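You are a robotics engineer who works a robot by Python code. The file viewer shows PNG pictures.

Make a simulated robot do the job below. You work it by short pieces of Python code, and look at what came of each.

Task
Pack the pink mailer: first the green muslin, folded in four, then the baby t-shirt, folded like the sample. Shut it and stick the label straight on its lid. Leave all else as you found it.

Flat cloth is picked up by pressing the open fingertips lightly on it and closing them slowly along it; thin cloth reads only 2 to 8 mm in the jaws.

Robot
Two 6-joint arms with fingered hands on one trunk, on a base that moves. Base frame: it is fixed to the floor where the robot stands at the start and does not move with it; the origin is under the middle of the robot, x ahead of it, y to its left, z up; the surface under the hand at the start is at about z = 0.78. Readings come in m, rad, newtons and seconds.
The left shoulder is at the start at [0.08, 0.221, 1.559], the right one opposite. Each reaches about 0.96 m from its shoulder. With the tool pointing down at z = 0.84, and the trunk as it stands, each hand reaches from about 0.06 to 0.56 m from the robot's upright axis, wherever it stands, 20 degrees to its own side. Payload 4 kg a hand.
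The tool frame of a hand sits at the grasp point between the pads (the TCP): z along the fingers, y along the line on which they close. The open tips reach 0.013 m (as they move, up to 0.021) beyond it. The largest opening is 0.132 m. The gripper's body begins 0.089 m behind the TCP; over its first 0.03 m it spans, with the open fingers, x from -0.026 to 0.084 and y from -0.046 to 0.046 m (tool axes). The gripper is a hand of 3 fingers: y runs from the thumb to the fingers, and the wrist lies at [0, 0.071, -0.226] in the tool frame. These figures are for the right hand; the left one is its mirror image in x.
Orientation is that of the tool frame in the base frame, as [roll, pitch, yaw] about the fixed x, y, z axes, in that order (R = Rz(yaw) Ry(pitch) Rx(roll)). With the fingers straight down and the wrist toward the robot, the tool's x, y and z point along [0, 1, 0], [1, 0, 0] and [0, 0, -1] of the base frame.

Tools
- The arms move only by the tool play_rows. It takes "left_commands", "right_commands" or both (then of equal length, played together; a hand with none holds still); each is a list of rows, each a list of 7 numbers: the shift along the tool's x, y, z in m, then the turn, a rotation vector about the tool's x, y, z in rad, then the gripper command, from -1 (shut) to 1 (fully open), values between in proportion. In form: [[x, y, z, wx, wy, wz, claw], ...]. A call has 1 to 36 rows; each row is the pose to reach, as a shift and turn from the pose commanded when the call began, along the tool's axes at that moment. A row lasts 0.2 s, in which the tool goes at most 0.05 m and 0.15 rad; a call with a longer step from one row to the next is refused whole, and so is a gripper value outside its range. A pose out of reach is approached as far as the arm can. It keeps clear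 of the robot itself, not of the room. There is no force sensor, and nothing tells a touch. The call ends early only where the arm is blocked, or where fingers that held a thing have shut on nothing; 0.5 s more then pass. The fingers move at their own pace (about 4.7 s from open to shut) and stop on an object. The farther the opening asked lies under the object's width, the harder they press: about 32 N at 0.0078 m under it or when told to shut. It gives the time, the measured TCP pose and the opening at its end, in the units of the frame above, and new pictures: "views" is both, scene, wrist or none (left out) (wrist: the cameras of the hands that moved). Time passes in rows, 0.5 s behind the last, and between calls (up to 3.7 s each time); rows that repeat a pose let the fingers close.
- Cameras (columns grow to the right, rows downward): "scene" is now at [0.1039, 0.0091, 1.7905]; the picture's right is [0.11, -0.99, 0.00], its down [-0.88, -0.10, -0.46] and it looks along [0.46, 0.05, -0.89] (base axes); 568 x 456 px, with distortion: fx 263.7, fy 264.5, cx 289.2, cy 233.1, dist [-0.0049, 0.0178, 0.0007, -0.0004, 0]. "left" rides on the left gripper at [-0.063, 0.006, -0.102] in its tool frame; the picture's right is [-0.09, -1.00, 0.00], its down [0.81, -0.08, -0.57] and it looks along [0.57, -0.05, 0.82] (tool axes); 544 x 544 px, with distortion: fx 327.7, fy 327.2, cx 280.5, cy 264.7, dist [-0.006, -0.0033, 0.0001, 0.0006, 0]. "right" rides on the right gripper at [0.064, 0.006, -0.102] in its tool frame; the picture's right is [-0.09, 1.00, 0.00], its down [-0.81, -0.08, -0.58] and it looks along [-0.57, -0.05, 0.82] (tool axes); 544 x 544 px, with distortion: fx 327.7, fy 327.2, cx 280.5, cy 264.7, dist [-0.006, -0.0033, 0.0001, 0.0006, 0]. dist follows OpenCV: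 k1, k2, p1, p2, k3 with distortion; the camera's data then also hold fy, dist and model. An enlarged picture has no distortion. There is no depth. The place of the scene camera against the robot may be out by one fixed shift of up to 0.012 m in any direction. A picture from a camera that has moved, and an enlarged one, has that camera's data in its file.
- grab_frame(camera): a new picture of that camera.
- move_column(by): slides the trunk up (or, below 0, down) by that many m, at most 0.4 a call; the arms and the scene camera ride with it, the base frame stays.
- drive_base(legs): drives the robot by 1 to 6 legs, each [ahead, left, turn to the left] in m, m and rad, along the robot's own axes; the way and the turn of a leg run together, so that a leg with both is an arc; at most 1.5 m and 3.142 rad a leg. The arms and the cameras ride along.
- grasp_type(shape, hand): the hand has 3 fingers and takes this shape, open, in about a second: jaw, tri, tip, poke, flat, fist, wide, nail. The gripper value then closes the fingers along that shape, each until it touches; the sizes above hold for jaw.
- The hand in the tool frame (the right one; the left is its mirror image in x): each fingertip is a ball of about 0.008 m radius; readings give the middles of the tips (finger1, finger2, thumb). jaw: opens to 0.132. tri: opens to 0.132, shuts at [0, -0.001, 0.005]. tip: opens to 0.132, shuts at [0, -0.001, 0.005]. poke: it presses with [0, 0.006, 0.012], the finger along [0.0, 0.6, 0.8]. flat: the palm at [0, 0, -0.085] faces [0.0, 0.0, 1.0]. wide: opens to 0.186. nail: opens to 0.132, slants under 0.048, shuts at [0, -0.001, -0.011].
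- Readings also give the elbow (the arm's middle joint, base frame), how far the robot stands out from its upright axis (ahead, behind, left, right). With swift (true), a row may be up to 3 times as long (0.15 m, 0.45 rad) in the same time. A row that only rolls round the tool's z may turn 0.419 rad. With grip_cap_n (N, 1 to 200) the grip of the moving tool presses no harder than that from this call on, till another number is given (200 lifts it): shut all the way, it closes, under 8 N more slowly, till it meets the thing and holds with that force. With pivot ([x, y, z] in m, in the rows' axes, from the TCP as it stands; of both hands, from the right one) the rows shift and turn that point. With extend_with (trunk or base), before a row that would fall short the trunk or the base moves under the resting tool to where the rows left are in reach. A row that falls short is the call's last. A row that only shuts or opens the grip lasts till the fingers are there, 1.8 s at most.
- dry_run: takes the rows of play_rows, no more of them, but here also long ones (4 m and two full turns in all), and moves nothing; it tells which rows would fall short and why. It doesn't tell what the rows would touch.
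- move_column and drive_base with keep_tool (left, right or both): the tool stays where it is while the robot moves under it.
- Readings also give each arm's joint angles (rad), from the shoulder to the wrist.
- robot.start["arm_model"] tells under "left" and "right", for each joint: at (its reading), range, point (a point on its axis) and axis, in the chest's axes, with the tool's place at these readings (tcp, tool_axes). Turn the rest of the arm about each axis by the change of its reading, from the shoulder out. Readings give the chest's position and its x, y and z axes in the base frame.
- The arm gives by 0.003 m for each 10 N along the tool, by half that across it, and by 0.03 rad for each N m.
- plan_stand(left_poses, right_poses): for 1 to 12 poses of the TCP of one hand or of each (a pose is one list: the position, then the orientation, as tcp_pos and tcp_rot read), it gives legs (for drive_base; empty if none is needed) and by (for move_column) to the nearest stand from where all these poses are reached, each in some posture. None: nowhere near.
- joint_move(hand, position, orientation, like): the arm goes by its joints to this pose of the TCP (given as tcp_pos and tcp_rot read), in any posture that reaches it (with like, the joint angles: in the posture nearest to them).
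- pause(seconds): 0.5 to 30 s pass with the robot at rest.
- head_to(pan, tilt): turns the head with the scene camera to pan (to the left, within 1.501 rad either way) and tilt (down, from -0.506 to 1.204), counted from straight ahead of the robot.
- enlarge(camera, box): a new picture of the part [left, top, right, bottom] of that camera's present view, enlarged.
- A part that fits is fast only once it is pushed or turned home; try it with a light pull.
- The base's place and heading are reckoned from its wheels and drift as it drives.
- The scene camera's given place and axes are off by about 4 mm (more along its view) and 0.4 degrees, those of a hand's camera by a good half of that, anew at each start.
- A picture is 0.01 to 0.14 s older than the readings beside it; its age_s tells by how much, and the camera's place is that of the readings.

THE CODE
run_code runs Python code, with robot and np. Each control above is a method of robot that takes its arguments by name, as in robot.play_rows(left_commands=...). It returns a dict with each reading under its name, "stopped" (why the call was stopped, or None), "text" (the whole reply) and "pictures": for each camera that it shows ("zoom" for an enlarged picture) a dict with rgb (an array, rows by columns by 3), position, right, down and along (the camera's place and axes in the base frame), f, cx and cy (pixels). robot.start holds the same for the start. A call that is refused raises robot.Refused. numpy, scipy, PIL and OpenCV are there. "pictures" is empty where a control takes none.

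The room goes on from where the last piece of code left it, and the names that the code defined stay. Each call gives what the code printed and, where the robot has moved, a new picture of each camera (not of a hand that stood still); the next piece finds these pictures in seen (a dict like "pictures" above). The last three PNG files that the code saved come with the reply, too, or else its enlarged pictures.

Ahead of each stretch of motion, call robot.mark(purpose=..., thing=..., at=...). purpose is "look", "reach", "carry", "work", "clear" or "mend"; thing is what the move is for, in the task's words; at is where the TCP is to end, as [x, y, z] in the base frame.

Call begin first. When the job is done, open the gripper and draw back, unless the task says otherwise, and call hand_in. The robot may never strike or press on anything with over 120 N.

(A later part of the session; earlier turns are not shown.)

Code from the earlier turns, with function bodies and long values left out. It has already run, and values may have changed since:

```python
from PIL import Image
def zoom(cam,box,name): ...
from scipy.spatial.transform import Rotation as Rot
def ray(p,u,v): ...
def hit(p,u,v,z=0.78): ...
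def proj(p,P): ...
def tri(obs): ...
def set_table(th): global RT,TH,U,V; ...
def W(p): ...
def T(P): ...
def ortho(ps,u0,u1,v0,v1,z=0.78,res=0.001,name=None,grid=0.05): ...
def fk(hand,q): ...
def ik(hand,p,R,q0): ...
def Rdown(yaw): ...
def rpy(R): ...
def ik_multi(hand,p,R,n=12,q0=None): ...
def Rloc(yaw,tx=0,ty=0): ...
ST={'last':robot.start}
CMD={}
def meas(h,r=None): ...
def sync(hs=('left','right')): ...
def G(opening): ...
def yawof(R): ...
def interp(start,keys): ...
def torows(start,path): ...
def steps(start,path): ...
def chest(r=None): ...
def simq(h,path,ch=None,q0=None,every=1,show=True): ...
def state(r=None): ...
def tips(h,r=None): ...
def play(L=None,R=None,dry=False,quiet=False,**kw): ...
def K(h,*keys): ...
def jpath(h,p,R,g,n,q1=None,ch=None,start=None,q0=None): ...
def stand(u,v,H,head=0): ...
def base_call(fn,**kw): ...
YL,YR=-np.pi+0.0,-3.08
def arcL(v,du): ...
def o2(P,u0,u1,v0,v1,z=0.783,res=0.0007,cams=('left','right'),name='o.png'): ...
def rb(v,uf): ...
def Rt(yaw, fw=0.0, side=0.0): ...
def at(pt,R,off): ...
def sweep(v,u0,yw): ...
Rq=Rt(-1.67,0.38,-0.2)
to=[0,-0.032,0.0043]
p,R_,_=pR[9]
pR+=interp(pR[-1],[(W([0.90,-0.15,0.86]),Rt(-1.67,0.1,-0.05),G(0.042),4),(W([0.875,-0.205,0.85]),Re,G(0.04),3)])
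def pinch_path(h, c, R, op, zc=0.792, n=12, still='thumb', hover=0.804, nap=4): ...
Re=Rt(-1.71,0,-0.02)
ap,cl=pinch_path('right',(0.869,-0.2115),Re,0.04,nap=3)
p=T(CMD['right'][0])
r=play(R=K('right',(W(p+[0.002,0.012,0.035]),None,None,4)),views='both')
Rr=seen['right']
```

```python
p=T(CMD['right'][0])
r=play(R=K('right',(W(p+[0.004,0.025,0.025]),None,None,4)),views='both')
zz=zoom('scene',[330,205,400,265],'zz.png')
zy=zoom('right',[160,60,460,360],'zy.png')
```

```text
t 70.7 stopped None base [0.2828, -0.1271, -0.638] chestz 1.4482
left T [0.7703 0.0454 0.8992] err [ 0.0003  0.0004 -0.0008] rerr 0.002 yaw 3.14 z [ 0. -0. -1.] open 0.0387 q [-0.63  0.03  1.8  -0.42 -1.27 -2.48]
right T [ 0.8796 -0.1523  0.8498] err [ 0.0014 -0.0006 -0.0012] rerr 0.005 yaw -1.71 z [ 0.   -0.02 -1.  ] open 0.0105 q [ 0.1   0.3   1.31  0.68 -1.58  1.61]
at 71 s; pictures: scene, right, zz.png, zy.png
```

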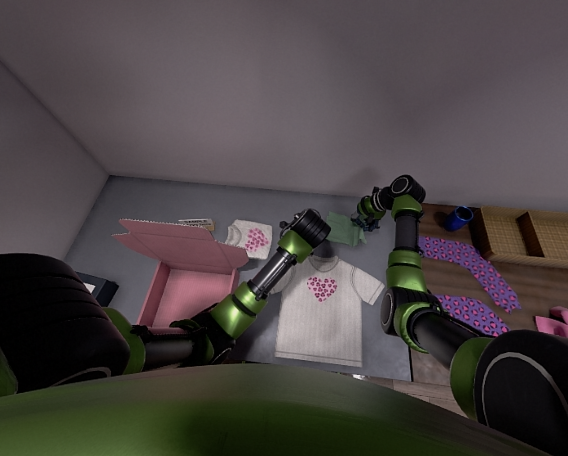

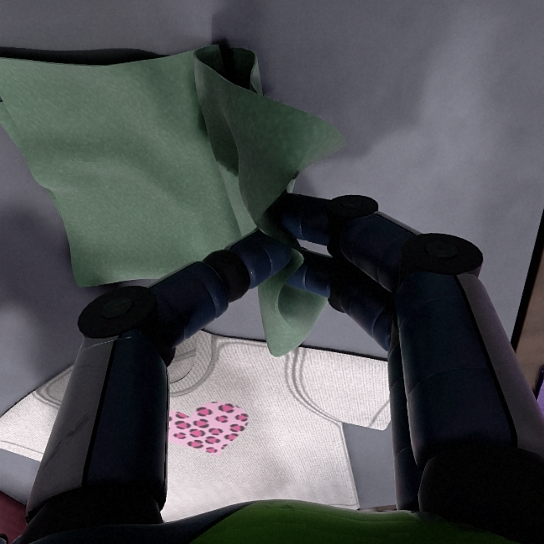

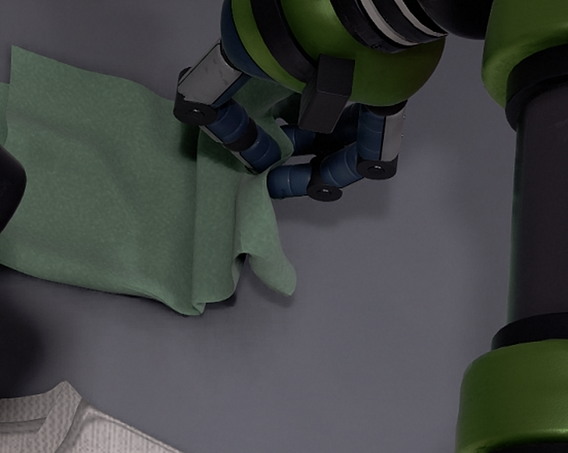

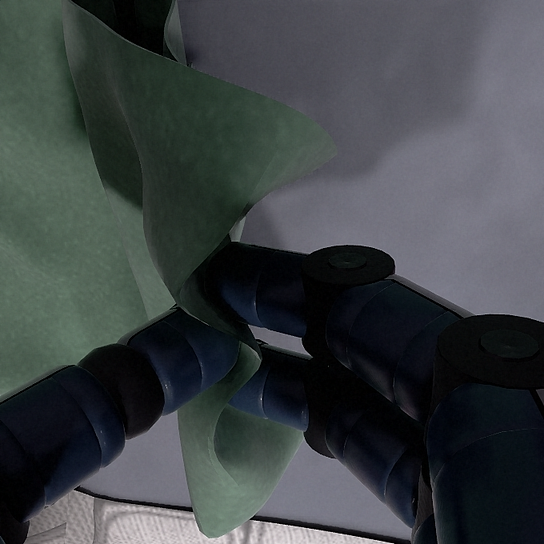

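```python
Re2=Rt(-1.75,0,0)
robot.mark(purpose='work',thing='green muslin',at=list(W([0.894,-0.083,0.804])))
r=play(R=K('right',(W([0.886,-0.118,0.848]),None,None,3),(W([0.892,-0.092,0.828]),Re2,None,3),(W([0.894,-0.083,0.805]),Re2,None,3)),views='both')
zz=zoom('scene',[310,200,390,265],'zz.png')
Lf=robot.grab_frame(camera='left')['pictures']['left']
o2(dict(right=r['pictures']['right'],left=Lf),0.78,1.0,-0.20,0.04,cams=('right','left'),res=0.0005)
```

```text
t 73.1 stopped None base [0.2828, -0.1271, -0.638] chestz 1.4482
left T [0.7704 0.0456 0.8992] err [ 0.0004  0.0006 -0.0008] rerr 0.002 yaw 3.14 z [ 0. -0. -1.] open 0.0387 q [-0.63  0.03  1.8  -0.42 -1.27 -2.48]
right T [ 0.8953 -0.0835  0.8039] err [ 0.0013 -0.0005 -0.0011] rerr 0.004 yaw -1.75 z [-0. -0. -1.] open 0.0105 q [-0.03  0.36  1.09  0.7  -1.35  1.64]
at 73 s; pictures: scene, right, zz.png, o.png
```

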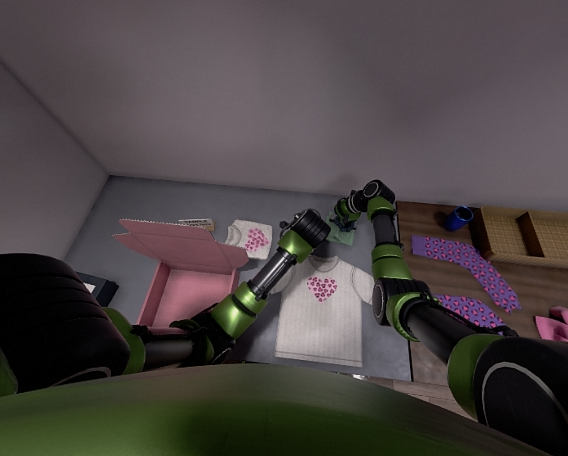

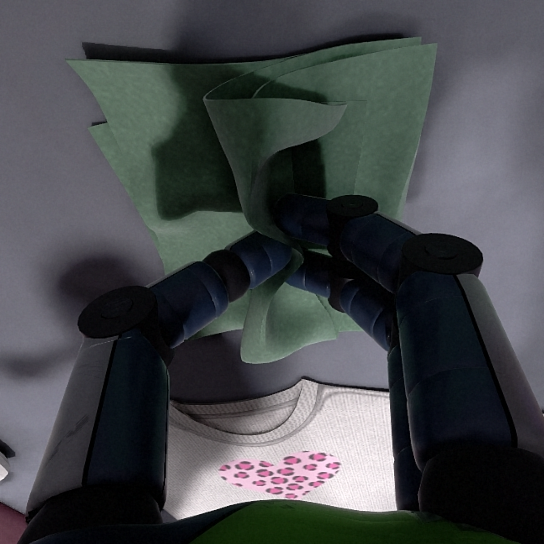

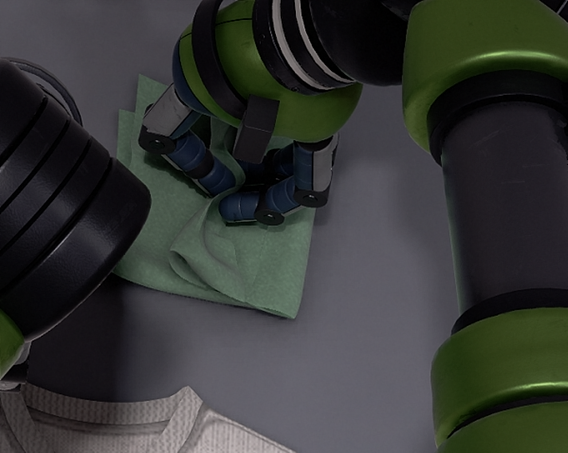

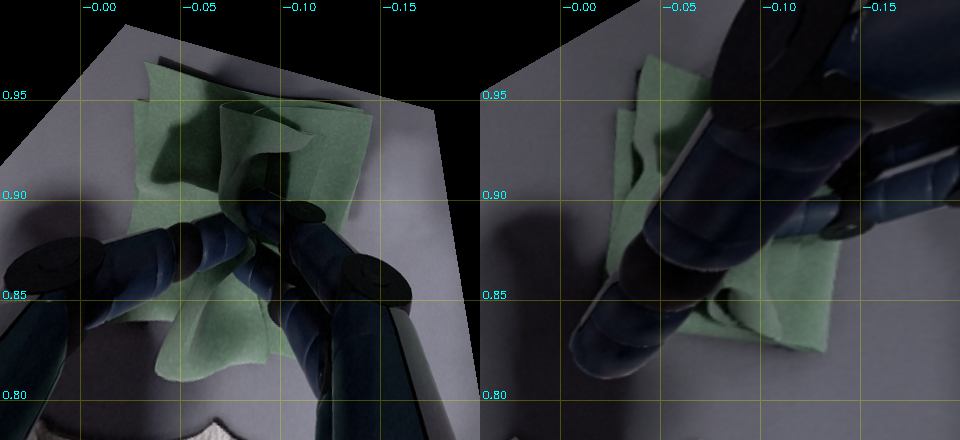

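```python
ydir=T(Re2[:,1]);p=T(CMD['right'][0])
robot.mark(purpose='work',thing='green muslin',at=list(W(p-ydir*0.018)))
r=play(R=K('right',(None,None,G(0.014),2),(W(p-ydir*0.016+[0,0,0.002]),None,G(0.04),6)),views='both')
zz=zoom('scene',[310,200,390,265],'zz.png')
print(tips('right'))
```

```text
t 75.6 stopped None base [0.2828, -0.1271, -0.638] chestz 1.4482
left T [0.7704 0.0456 0.8992] err [ 0.0004  0.0006 -0.0008] rerr 0.002 yaw 3.14 z [ 0. -0. -1.] open 0.0387 q [-0.63  0.03  1.8  -0.42 -1.27 -2.48]
right T [ 0.8982 -0.068   0.8062] err [ 0.0013 -0.0007 -0.0008] rerr 0.003 yaw -1.75 z [ 0. -0. -1.] open 0.0391 q [-0.06  0.36  1.09  0.7  -1.34  1.66]
[[ 0.9048 -0.0975  0.8003]
 [ 0.8817 -0.0933  0.8012]
 [ 0.9031 -0.0392  0.8026]]
at 76 s; pictures: scene, right, zz.png
```

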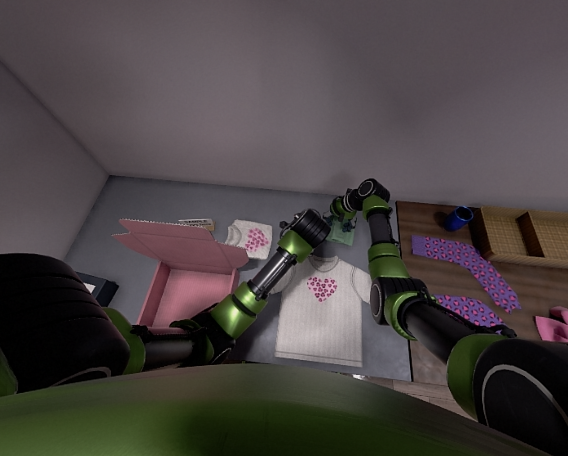

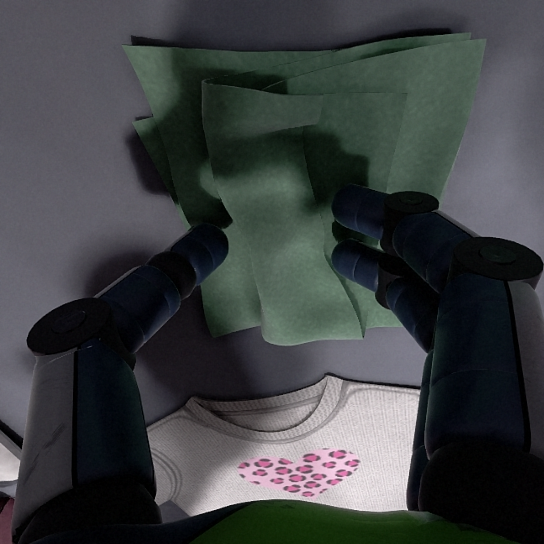

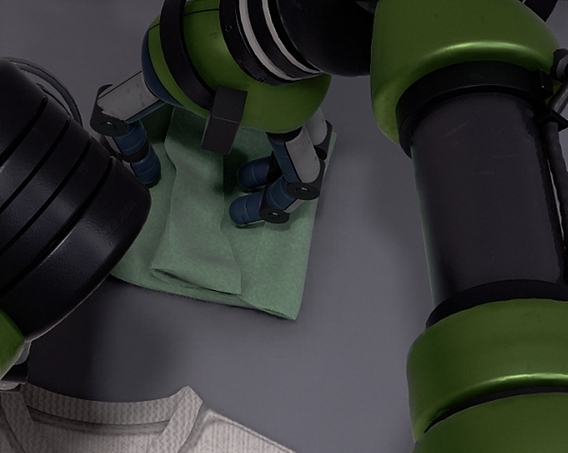

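```python
a=zoom('right',[180,20,460,300],'za.png')
b=zoom('left',[330,215,490,375],'zb.png')
Lf=robot.grab_frame(camera='left')['pictures']['left']
o2(dict(right=seen['right'],zoom=zz),0.80,1.0,-0.17,0.02,cams=('right','zoom'),res=0.0004,z=0.787)
```

```text
at 76 s; pictures: za.png, zb.png, o.png
```

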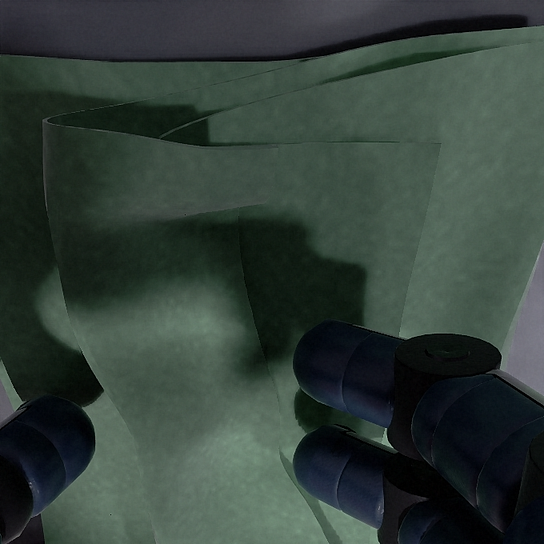

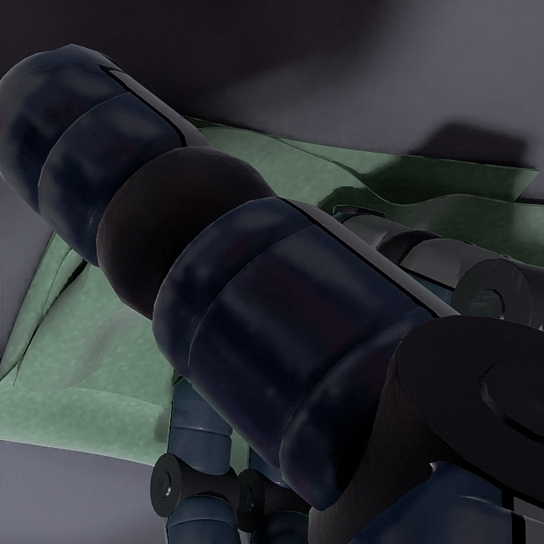

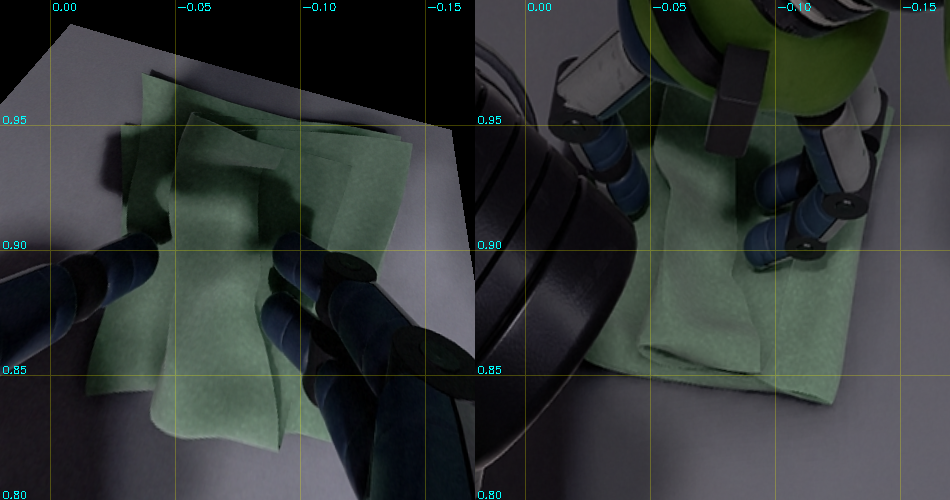

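```python
Rb=Rt(-1.75,0,0.3)
fo=[0,0.028,0.005]
pR=K('right',(at([0.892,-0.112,0.808],Rb,fo),Rb,None,3),(at([0.892,-0.121,0.7945],Rb,fo),Rb,None,3),(at([0.910,-0.005,0.7945],Rb,fo),Rb,None,14),(at([0.912,0.0,0.82],Rb,fo),Rb,None,2),(W([0.90,-0.06,0.875]),Rt(-1.75,0,0.05),None,4))
r=play(R=pR,dry=True)
if 'fall short' not in r['text']:
    robot.mark(purpose='work',thing='green muslin',at=list(pR[19][0]))
    r=play(R=pR,views='both')
    zz=zoom('scene',[310,200,390,265],'zz.png')
    Lf=robot.grab_frame(camera='left')['pictures']['left']
    o2(dict(right=r['pictures']['right'],left=Lf),0.78,1.0,-0.20,0.04,cams=('right','left'),res=0.0005)
```

```text
right 26 steps [0.024 0.1  ]
every row is in reach
right fingertips at the last pose, as now bent (base frame): [[0.689, -0.598, 0.867], [0.672, -0.581, 0.868], [0.721, -0.549, 0.872]]
t 81.4 stopped None base [0.2828, -0.1271, -0.638] chestz 1.4482
left T [0.7703 0.0455 0.8992] err [ 0.0003  0.0005 -0.0008] rerr 0.002 yaw 3.14 z [ 0. -0. -1.] open 0.0387 q [-0.63  0.03  1.8  -0.42 -1.27 -2.48]
right T [ 0.9011 -0.061   0.8744] err [ 0.0011 -0.001  -0.0006] rerr 0.001 yaw -1.75 z [-0.    0.05 -1.  ] open 0.0391 q [-0.05  0.35  1.3   0.73 -1.49  1.78]
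at 81 s; pictures: scene, right, zz.png, o.png
```

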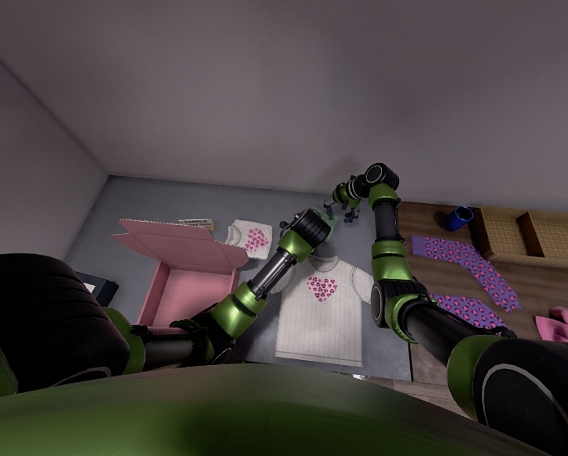

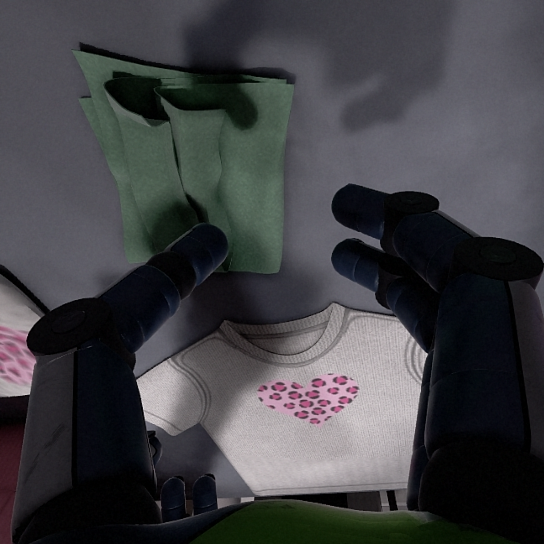

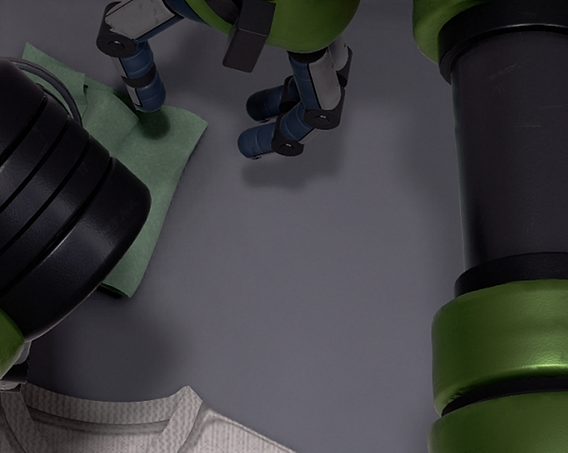

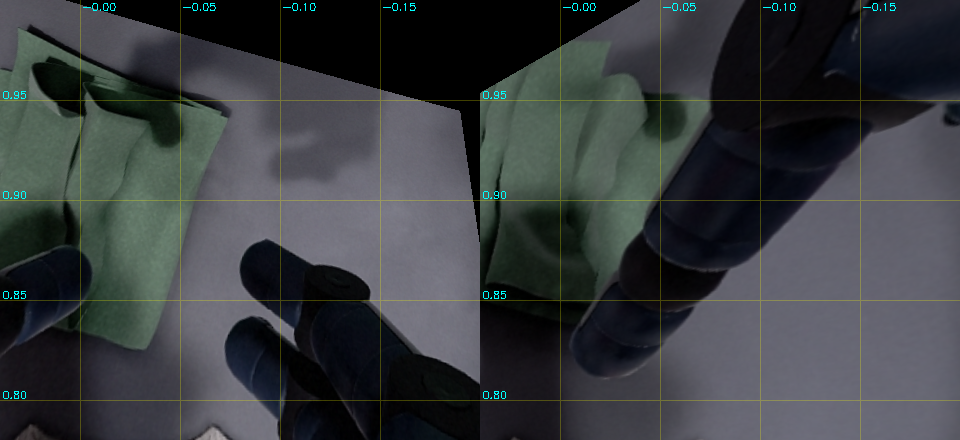

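```python
a=zoom('right',[60,30,320,290],'za.png')
b=zoom('left',[330,130,544,344],'zb.png')
o2(dict(right=a,left=Lf),0.78,1.02,-0.11,0.11,cams=('right','left'),res=0.0004,z=0.785)
```

```text
at 81 s; pictures: za.png, zb.png, o.png
```

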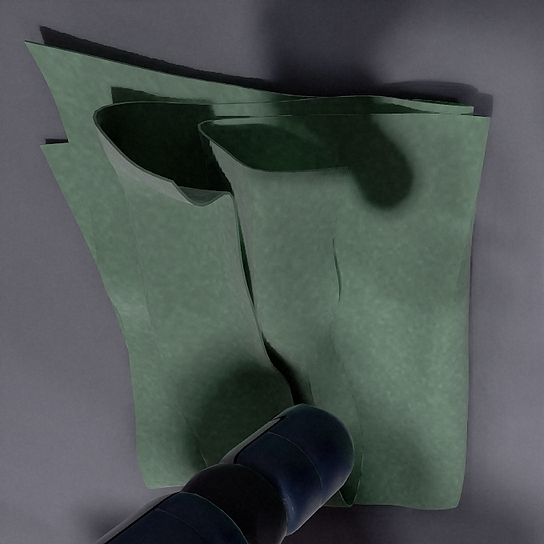

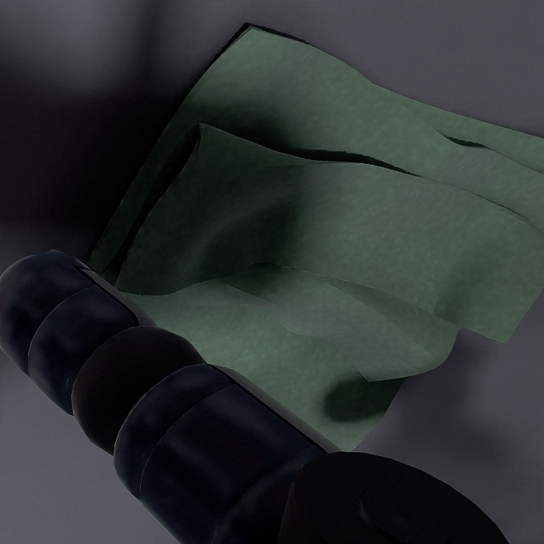

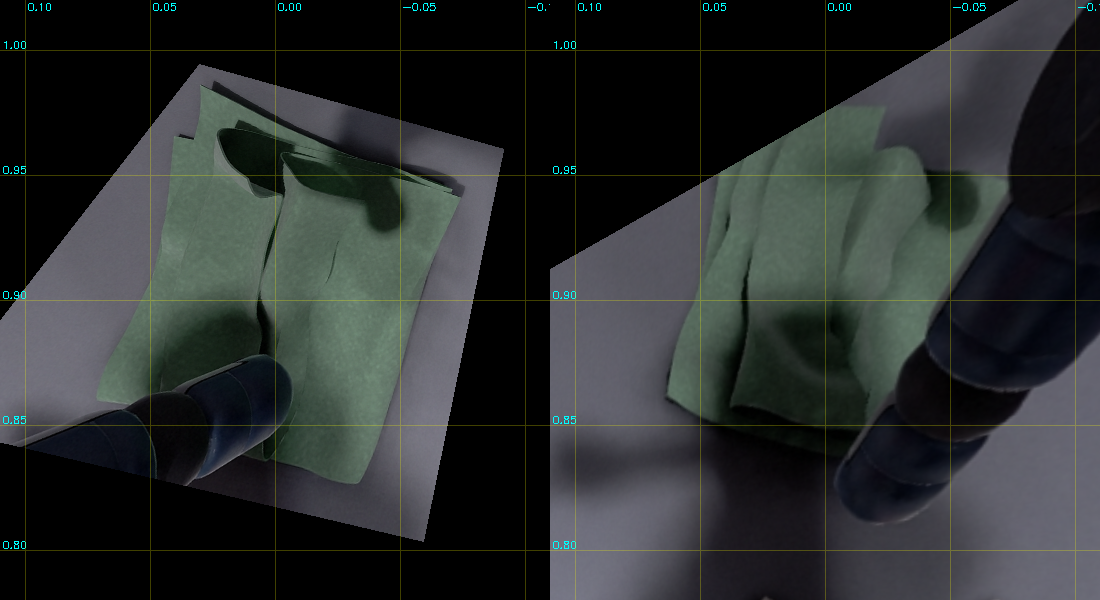

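```python
def spread_path(anchor,yaw,op0,op1,zf=0.7905,dz=0.003,n=22,nap=5):
    # fingers stay on 'anchor' (u,v); the thumb sweeps away, dz higher
    def pose(op,z):
        s=op+0.016
        R=Rdown(yaw)@Rot.from_rotvec([np.arcsin(dz/s),0,0]).as_matrix()
        return at([anchor[0],anchor[1],z],R,[0,s/2,0.005]),R,G(op)
    return pose,[pose(op0+(op1-op0)*i/n,zf) for i in range(1,n+1)]
pose,sp=spread_path((0.887,-0.041),-1.87,0.004,0.11,zf=0.7895,dz=0.004)
p,R_,_=sp[-1];print('thumb',T(p+R_@[0,-0.063,0.0045]),'fing',T(p+R_@[0,0.063,0.005]))
p,R_,_=pose(0.004,0.7895);print('thumb',T(p+R_@[0,-0.01,0.0045]),'fing',T(p+R_@[0,0.01,0.005]))
```

```text
thumb [0.9241 0.0793 0.794 ] fing [ 0.887  -0.041   0.7895]
thumb [ 0.8927 -0.0224  0.794 ] fing [ 0.887  -0.041   0.7895]
at 81 s; pictures: none, as the robot has not moved
```

```python
p0=pose(0.004,0.815);p1=pose(0.004,0.7895)
pR=K('right',p0+(7,),p1+(4,))
pL=K('left',(W([0.64,0.10,0.94]),Rt(YL),None,7))
r=play(pL,pR,dry=True)
if 'fall short' not in r['text']:
    robot.mark(purpose='work',thing='green muslin',at=list(sp[-1][0]))
    r=play(pL,pR,views='wrist');print(tips('right'))
    Image.fromarray(r['pictures']['right']['rgb']).save('o.png')
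```

```text
left 11 steps [0.021 0.   ]
right 11 steps [0.009 0.028]
every row is in reach
left fingertips at the last pose, as now bent (base frame): [[0.564, -0.262, 0.934], [0.55, -0.282, 0.933], [0.604, -0.305, 0.935]]
right fingertips at the last pose, as now bent (base frame): [[0.694, -0.567, 0.784], [0.679, -0.548, 0.785], [0.731, -0.524, 0.797]]
t 84.7 stopped None base [0.2828, -0.1271, -0.638] chestz 1.4483
left T [0.64   0.1002 0.939 ] err [-0.      0.0002 -0.001 ] rerr 0.002 yaw 3.14 z [ 0. -0. -1.] open 0.0387 q [-0.77 -0.31  2.24 -0.48 -1.42 -2.4 ]
right T [ 0.8904 -0.0329  0.7971] err [ 0.0008 -0.0003  0.0007] rerr 0.006 yaw -1.86 z [ 0.06  0.19 -0.98] open 0.0043 q [-0.05  0.3   1.1   0.92 -1.21  1.64]
[[ 0.8999 -0.0437  0.7899]
 [ 0.8766 -0.036   0.7889]
 [ 0.8942 -0.022   0.7951]]
at 85 s; pictures: scene, right, left, o.png
```

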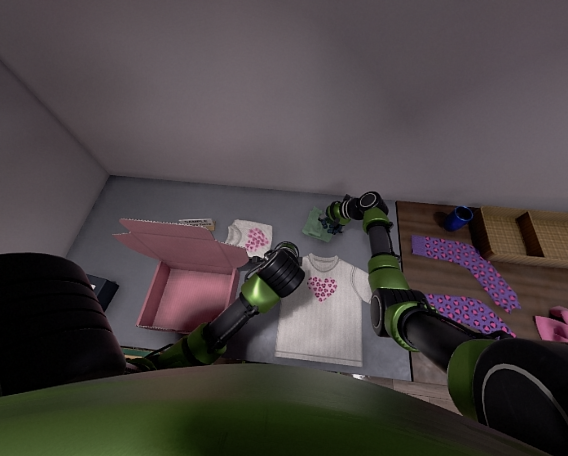

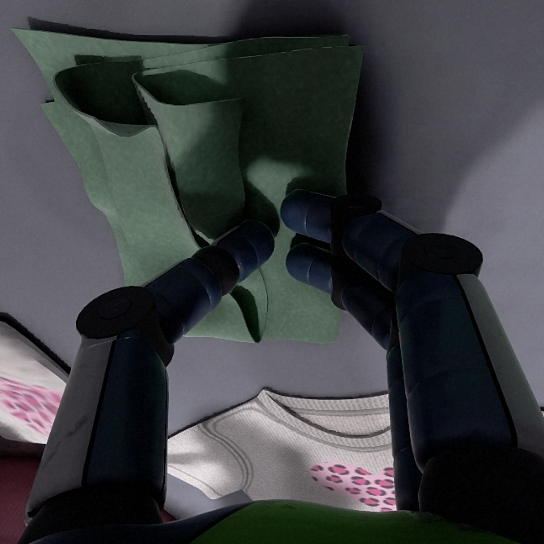

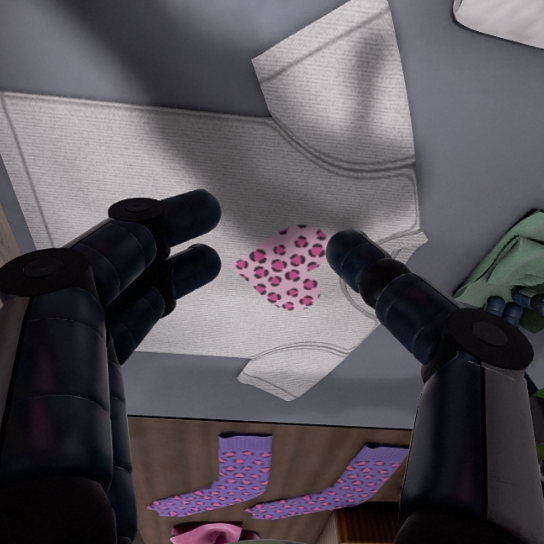

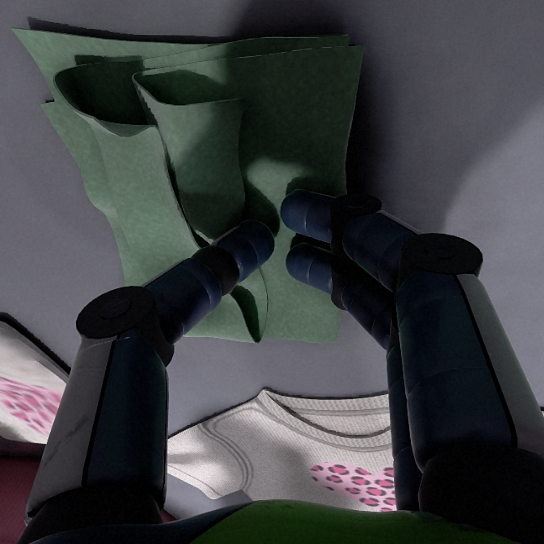

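```python
pose,sp=spread_path((0.887,-0.041),-1.87,0.004,0.11,zf=0.789,dz=0.0035)
r=play(R=sp+[sp[-1]],views='both');print(tips('right'))
zz=zoom('scene',[285,195,355,255],'zz.png')
```

```text
t 89.9 stopped None base [0.2828, -0.1272, -0.638] chestz 1.4482
left T [0.6401 0.1001 0.9391] err [ 0.0001  0.0001 -0.0009] rerr 0.002 yaw 3.14 z [ 0. -0. -1.] open 0.0387 q [-0.77 -0.31  2.24 -0.48 -1.42 -2.4 ]
right T [0.9069 0.0191 0.7959] err [0.0013 0.     0.0002] rerr 0.007 yaw -1.87 z [ 0.01  0.02 -1.  ] open 0.11 q [-0.23  0.41  0.98  0.7  -1.1   1.84]
[[ 0.9007 -0.0449  0.7891]
 [ 0.8761 -0.0396  0.7891]
 [ 0.9258  0.081   0.793 ]]
at 90 s; pictures: scene, right, zz.png
```

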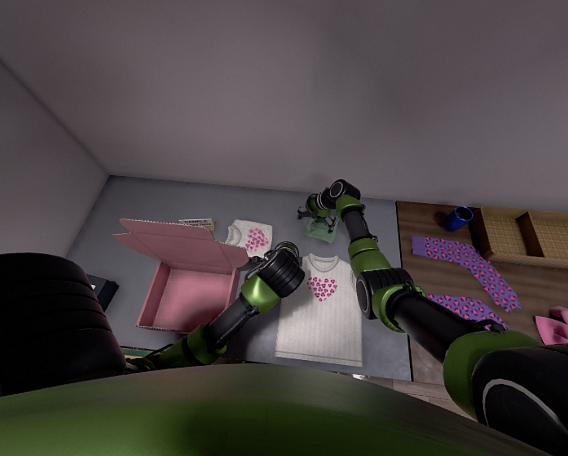

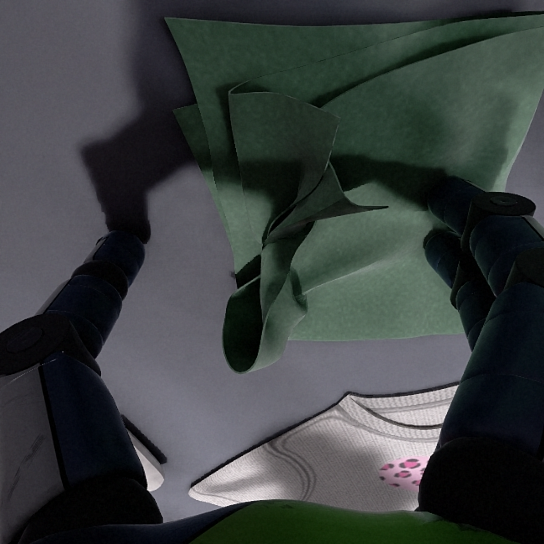

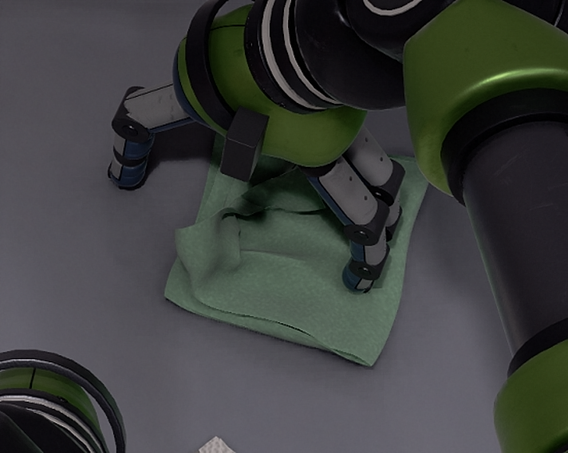

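```python
a=zoom('right',[150,0,450,300],'za.png')
b=zoom('right',[190,180,400,390],'zb.png')
c=zoom('left',[424,170,544,320],'zc.png')
Rr=seen['right']
for n,uv,z in [('inner apex far',(230,92),0.79),('inner corner',(340,118),0.795),('outer corner',(388,207),0.805),('low2',(165,17),0.783),('low1',(174,110),0.782),('fold far',(543,20),0.783)]: print(n,T(hit(Rr,*uv,z)))
```

```text
inner apex far [0.9593 0.0147 0.79  ]
inner corner [ 0.9413 -0.0129  0.795 ]
outer corner [ 0.9136 -0.0186  0.805 ]
low2 [0.9829 0.0243 0.783 ]
low1 [0.9611 0.0357 0.782 ]
fold far [ 0.942  -0.0734  0.783 ]
at 90 s; pictures: za.png, zb.png, zc.png
```

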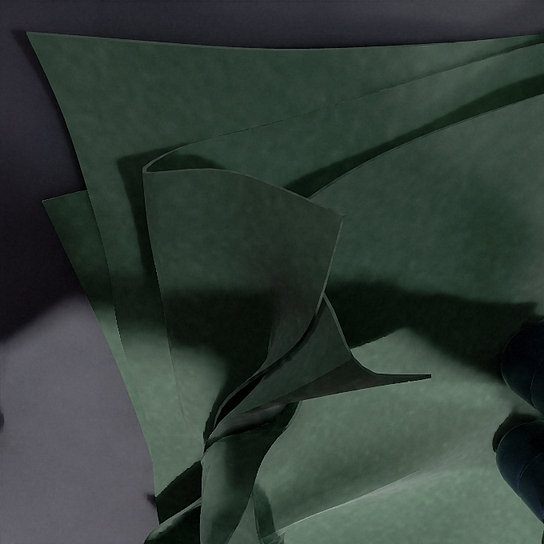

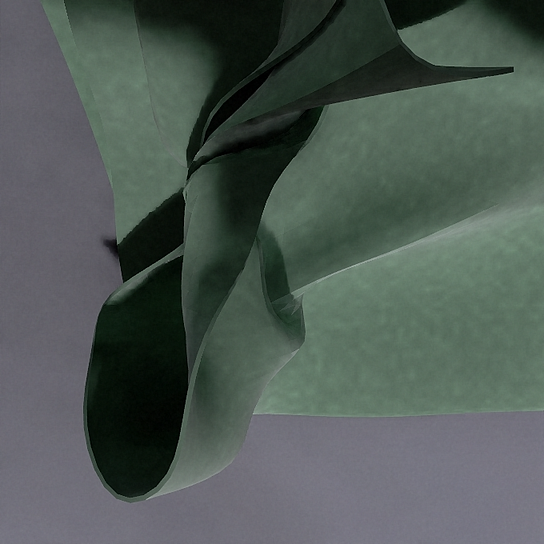

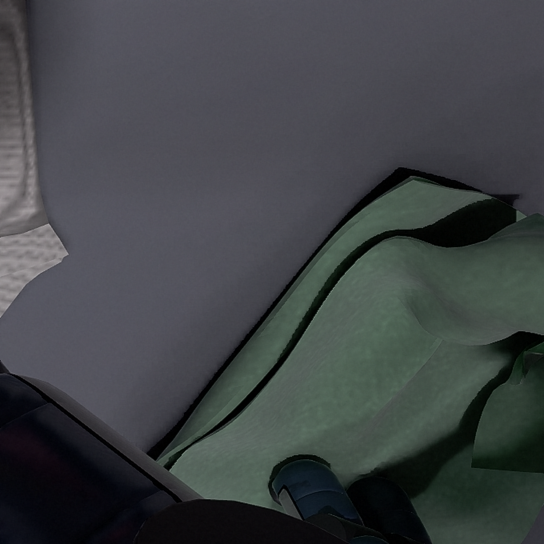

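```python
def stroke(anchor,yaw,op0,op1,dz=0.003,lift=0.84,n=None,zf=0.789,views='both'):
    n=n or int((op1-op0)/0.005)+1
    pose,sp=spread_path(anchor,yaw,op0,op1,zf=zf,dz=dz,n=n)
    p,R_,g=CMD['right'];p0=pose(op0,zf+lift-0.795)
    k=max(4,int(abs(g-G(op0))*0.066/0.0055)-2)
    pR=K('right',(p+[0,0,0.03],None,g,2),p0+(k,),pose(op0,zf+0.012)+(3,),pose(op0,zf)+(3,))+sp+[sp[-1]]
    s=steps(CMD['right'],pR);print('steps',s)
    return pR
pR=stroke((0.905,-0.05),-2.12,0.004,0.112,dz=0.0025)
robot.mark(purpose='work',thing='green muslin',at=list(pR[-1][0]))
r=play(R=pR[:-23]);r=play(R=pR[-23:],views='both');print(tips('right'))
zz=zoom('scene',[285,195,355,255],'zz.png')
```

```text
steps (np.float64(0.015000000000000013), 0.02479360111459294)
t 95.6 stopped None base [0.2828, -0.1271, -0.638] chestz 1.4483
left T [0.6396 0.1002 0.9391] err [-0.0004  0.0002 -0.0009] rerr 0.002 yaw 3.14 z [ 0. -0. -1.] open 0.0387 q [-0.77 -0.31  2.24 -0.48 -1.42 -2.4 ]
right T [ 0.9115 -0.0427  0.7964] err [ 0.0017 -0.0006  0.0012] rerr 0.005 yaw -2.12 z [ 0.07  0.11 -0.99] open 0.0037 q [-0.09  0.3   1.11  0.78 -1.02  1.9 ]
t 100.8 stopped None base [0.2828, -0.1272, -0.638] chestz 1.4483
left T [0.64   0.1002 0.9391] err [ 0.      0.0002 -0.0009] rerr 0.002 yaw 3.14 z [ 0. -0. -1.] open 0.0387 q [-0.77 -0.31  2.24 -0.48 -1.42 -2.4 ]
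right T [0.94   0.0045 0.7951] err [ 0.0016  0.     -0.0001] rerr 0.007 yaw -2.12 z [ 0.01  0.01 -1.  ] open 0.1141 q [-0.21  0.47  0.88  0.64 -0.93  2.03]
[[ 0.9148 -0.0589  0.7895]
 [ 0.8944 -0.0463  0.7895]
 [ 0.9739  0.0605  0.7922]]
at 101 s; pictures: scene, right, zz.png
```

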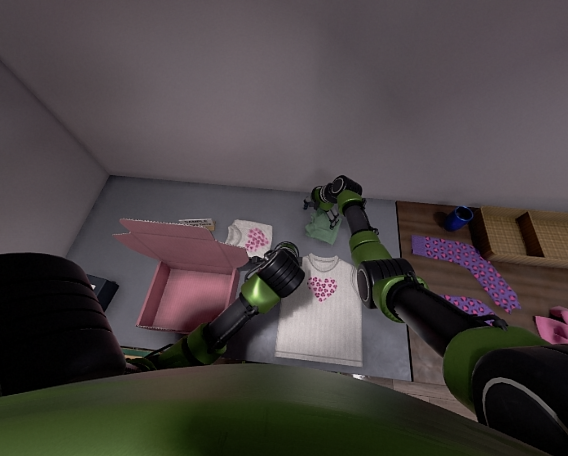

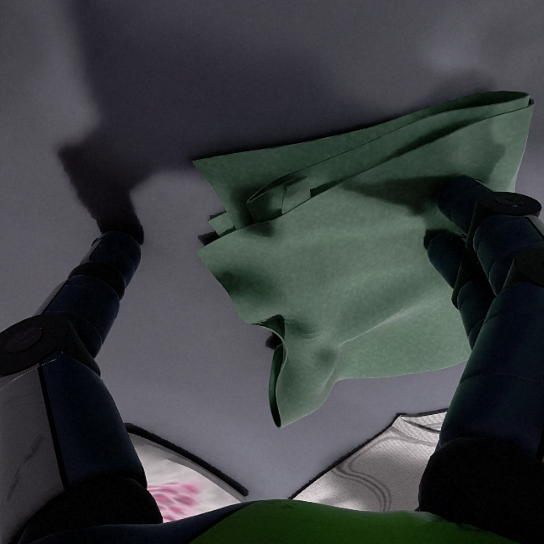

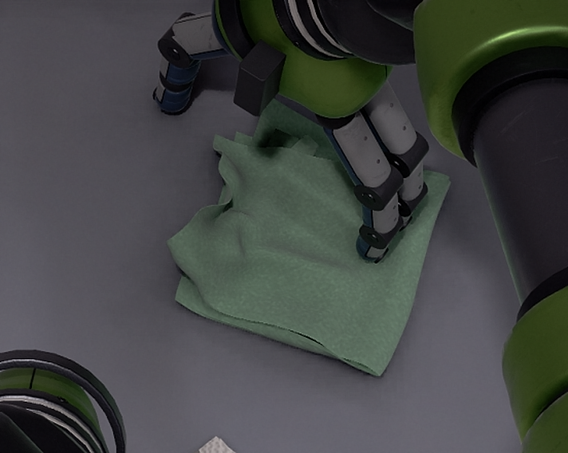

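```python
a=zoom('right',[170,120,370,320],'za.png')
b=zoom('right',[200,270,380,450],'zb.png')
Rr=seen['right']
o2(dict(right=Rr,zoom=zz),0.80,1.02,-0.10,0.10,cams=('right','zoom'),res=0.0004,z=0.785)
```

```text
at 101 s; pictures: za.png, zb.png, o.png
```

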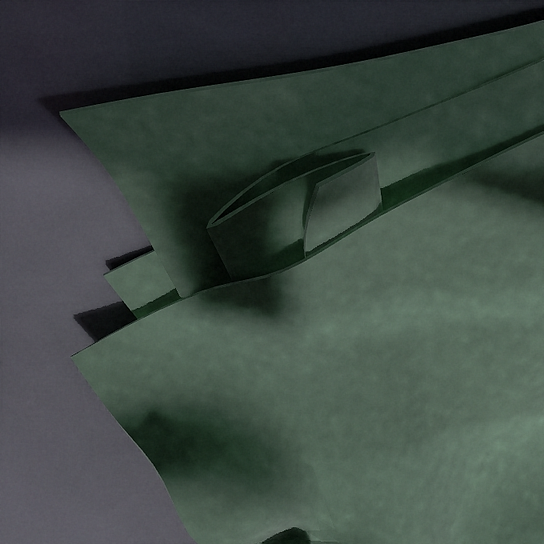

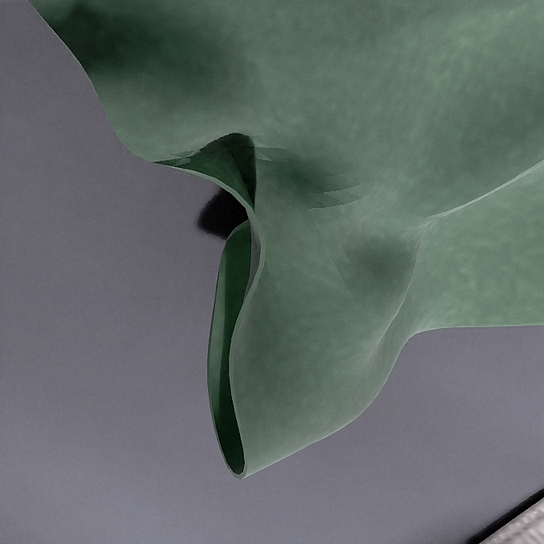

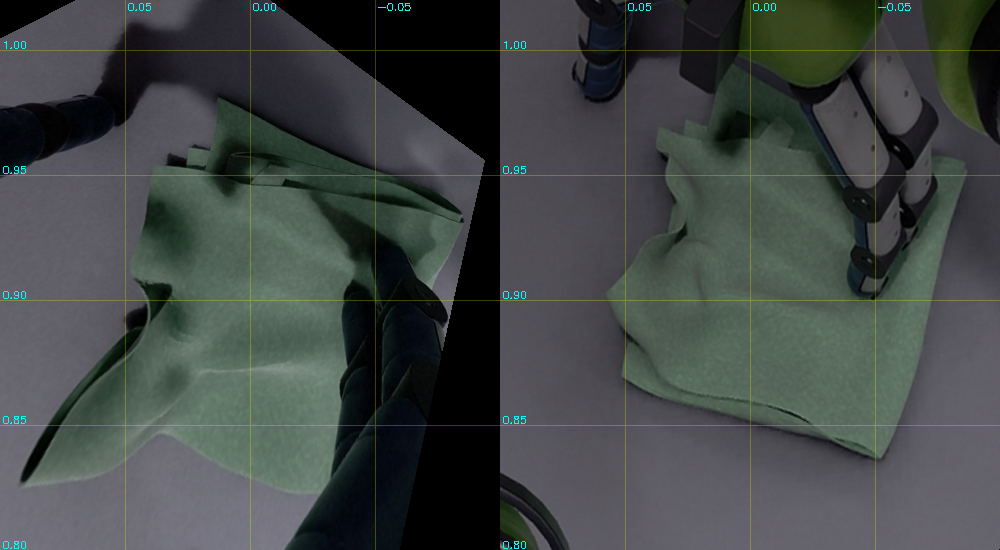

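```python
p=T(CMD['right'][0])
Rg=Rt(-1.89,0,-0.02)
robot.mark(purpose='reach',thing='green muslin',at=list(W([0.8915,-0.028,0.84])))
r=play(R=K('right',(W(p+[0,0,0.025]),None,G(0.105),2),(W([0.8915,-0.028,0.845]),Rg,G(0.04),11)),views='both')
zz=zoom('scene',[285,195,355,255],'zz.png')
o2(dict(right=r['pictures']['right'],zoom=zz),0.80,1.02,-0.11,0.09,cams=('right','zoom'),res=0.0004,z=0.785)
```

```text
t 104.8 stopped None base [0.2828, -0.1271, -0.638] chestz 1.4482
left T [0.6402 0.1002 0.939 ] err [ 0.0002  0.0002 -0.001 ] rerr 0.002 yaw 3.14 z [ 0. -0. -1.] open 0.0387 q [-0.77 -0.31  2.24 -0.48 -1.42 -2.4 ]
right T [ 0.892  -0.029   0.8446] err [ 0.0005 -0.001  -0.0004] rerr 0.005 yaw -1.89 z [ 0.   -0.02 -1.  ] open 0.04 q [-0.16  0.31  1.29  0.62 -1.3   1.94]
at 105 s; pictures: scene, right, zz.png, o.png
```

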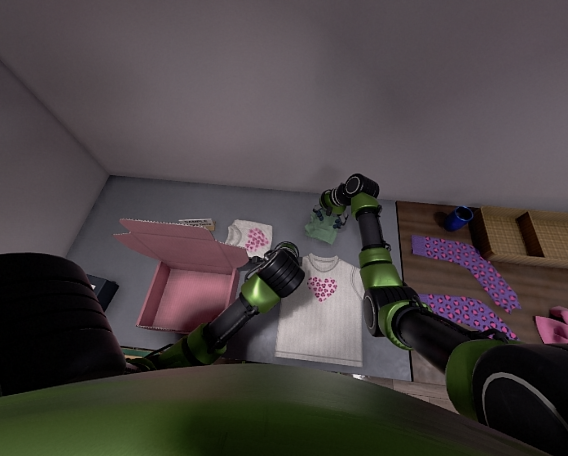

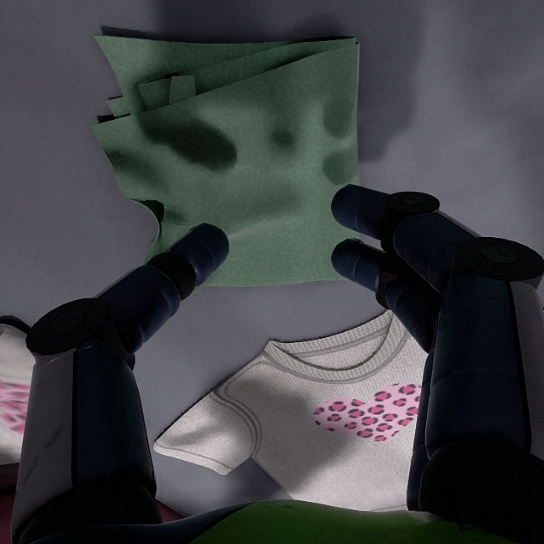

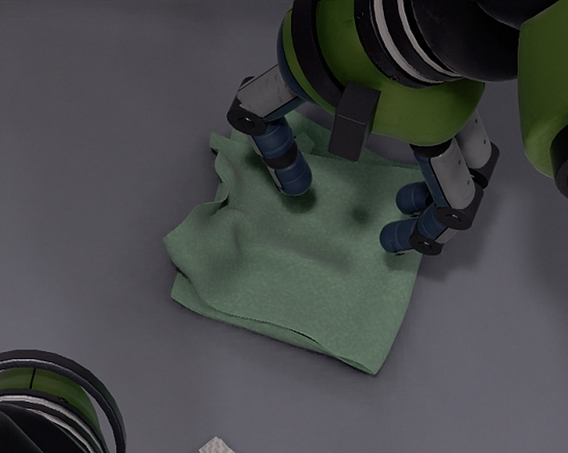

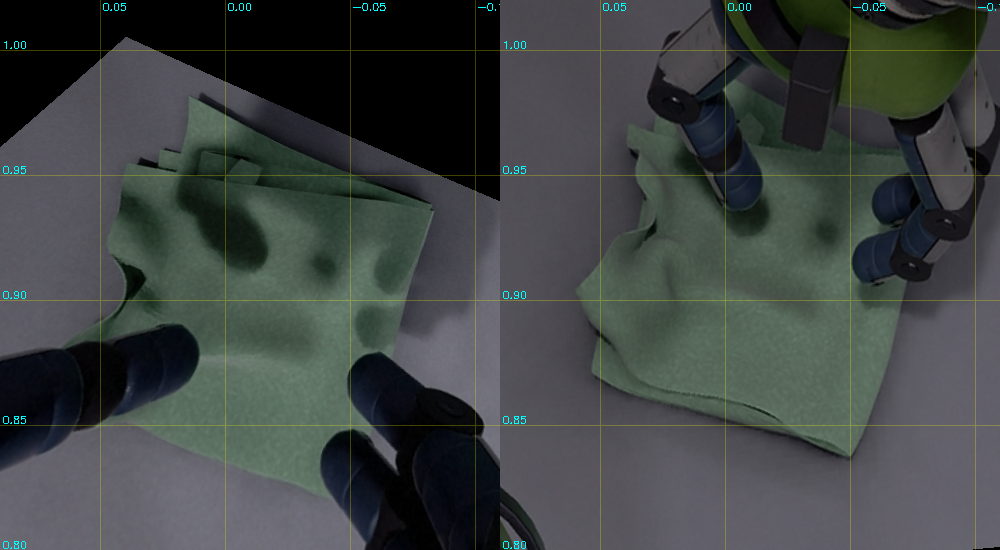

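```python
ap,cl=pinch_path('right',(0.8905,-0.0315),Rg,0.042,nap=3,zc=0.7915)
robot.mark(purpose='reach',thing='green muslin',at=list(cl[-1][0]))
r=play(R=ap+cl,views='wrist');print(tips('right'))
Image.fromarray(r['pictures']['right']['rgb']).save('o.png')
p=T(CMD['right'][0])
robot.mark(purpose='carry',thing='green muslin',at=list(W(p+[0.0,0.01,0.12])))
r=play(R=K('right',(W(p+[0.002,0.008,0.03]),None,None,3),(W(p+[0.0,0.01,0.12]),None,None,6)),views='both')
zz=zoom('scene',[285,185,365,255],'zz.png')
Image.fromarray(robot.grab_frame(camera='left')['pictures']['left']['rgb']).save('l.png')
```

```text
t 109.0 stopped None base [0.2828, -0.1272, -0.638] chestz 1.4483
left T [0.6399 0.1001 0.9391] err [-0.0001  0.0001 -0.0009] rerr 0.002 yaw 3.14 z [ 0. -0. -1.] open 0.0387 q [-0.77 -0.31  2.24 -0.48 -1.42 -2.4 ]
right T [ 0.8994 -0.01    0.7928] err [ 0.0014 -0.0013  0.0023] rerr 0.003 yaw -1.89 z [ 0.   -0.02 -1.  ] open 0.0133 q [-0.19  0.38  1.03  0.65 -1.13  1.86]
[[ 0.9083 -0.0214  0.7915]
 [ 0.885  -0.015   0.7907]
 [ 0.9002 -0.0051  0.7944]]
t 111.4 stopped None base [0.2828, -0.1271, -0.638] chestz 1.4482
left T [0.6402 0.1002 0.9391] err [ 0.0002  0.0002 -0.0009] rerr 0.002 yaw 3.14 z [ 0. -0. -1.] open 0.0387 q [-0.77 -0.31  2.24 -0.48 -1.42 -2.4 ]
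right T [0.899  0.0005 0.9101] err [ 0.0009 -0.0008 -0.0004] rerr 0.003 yaw -1.89 z [ 0.   -0.02 -1.  ] open 0.009 q [-0.21  0.34  1.43  0.58 -1.42  2.09]
at 111 s; pictures: scene, right, o.png, zz.png, l.png
```

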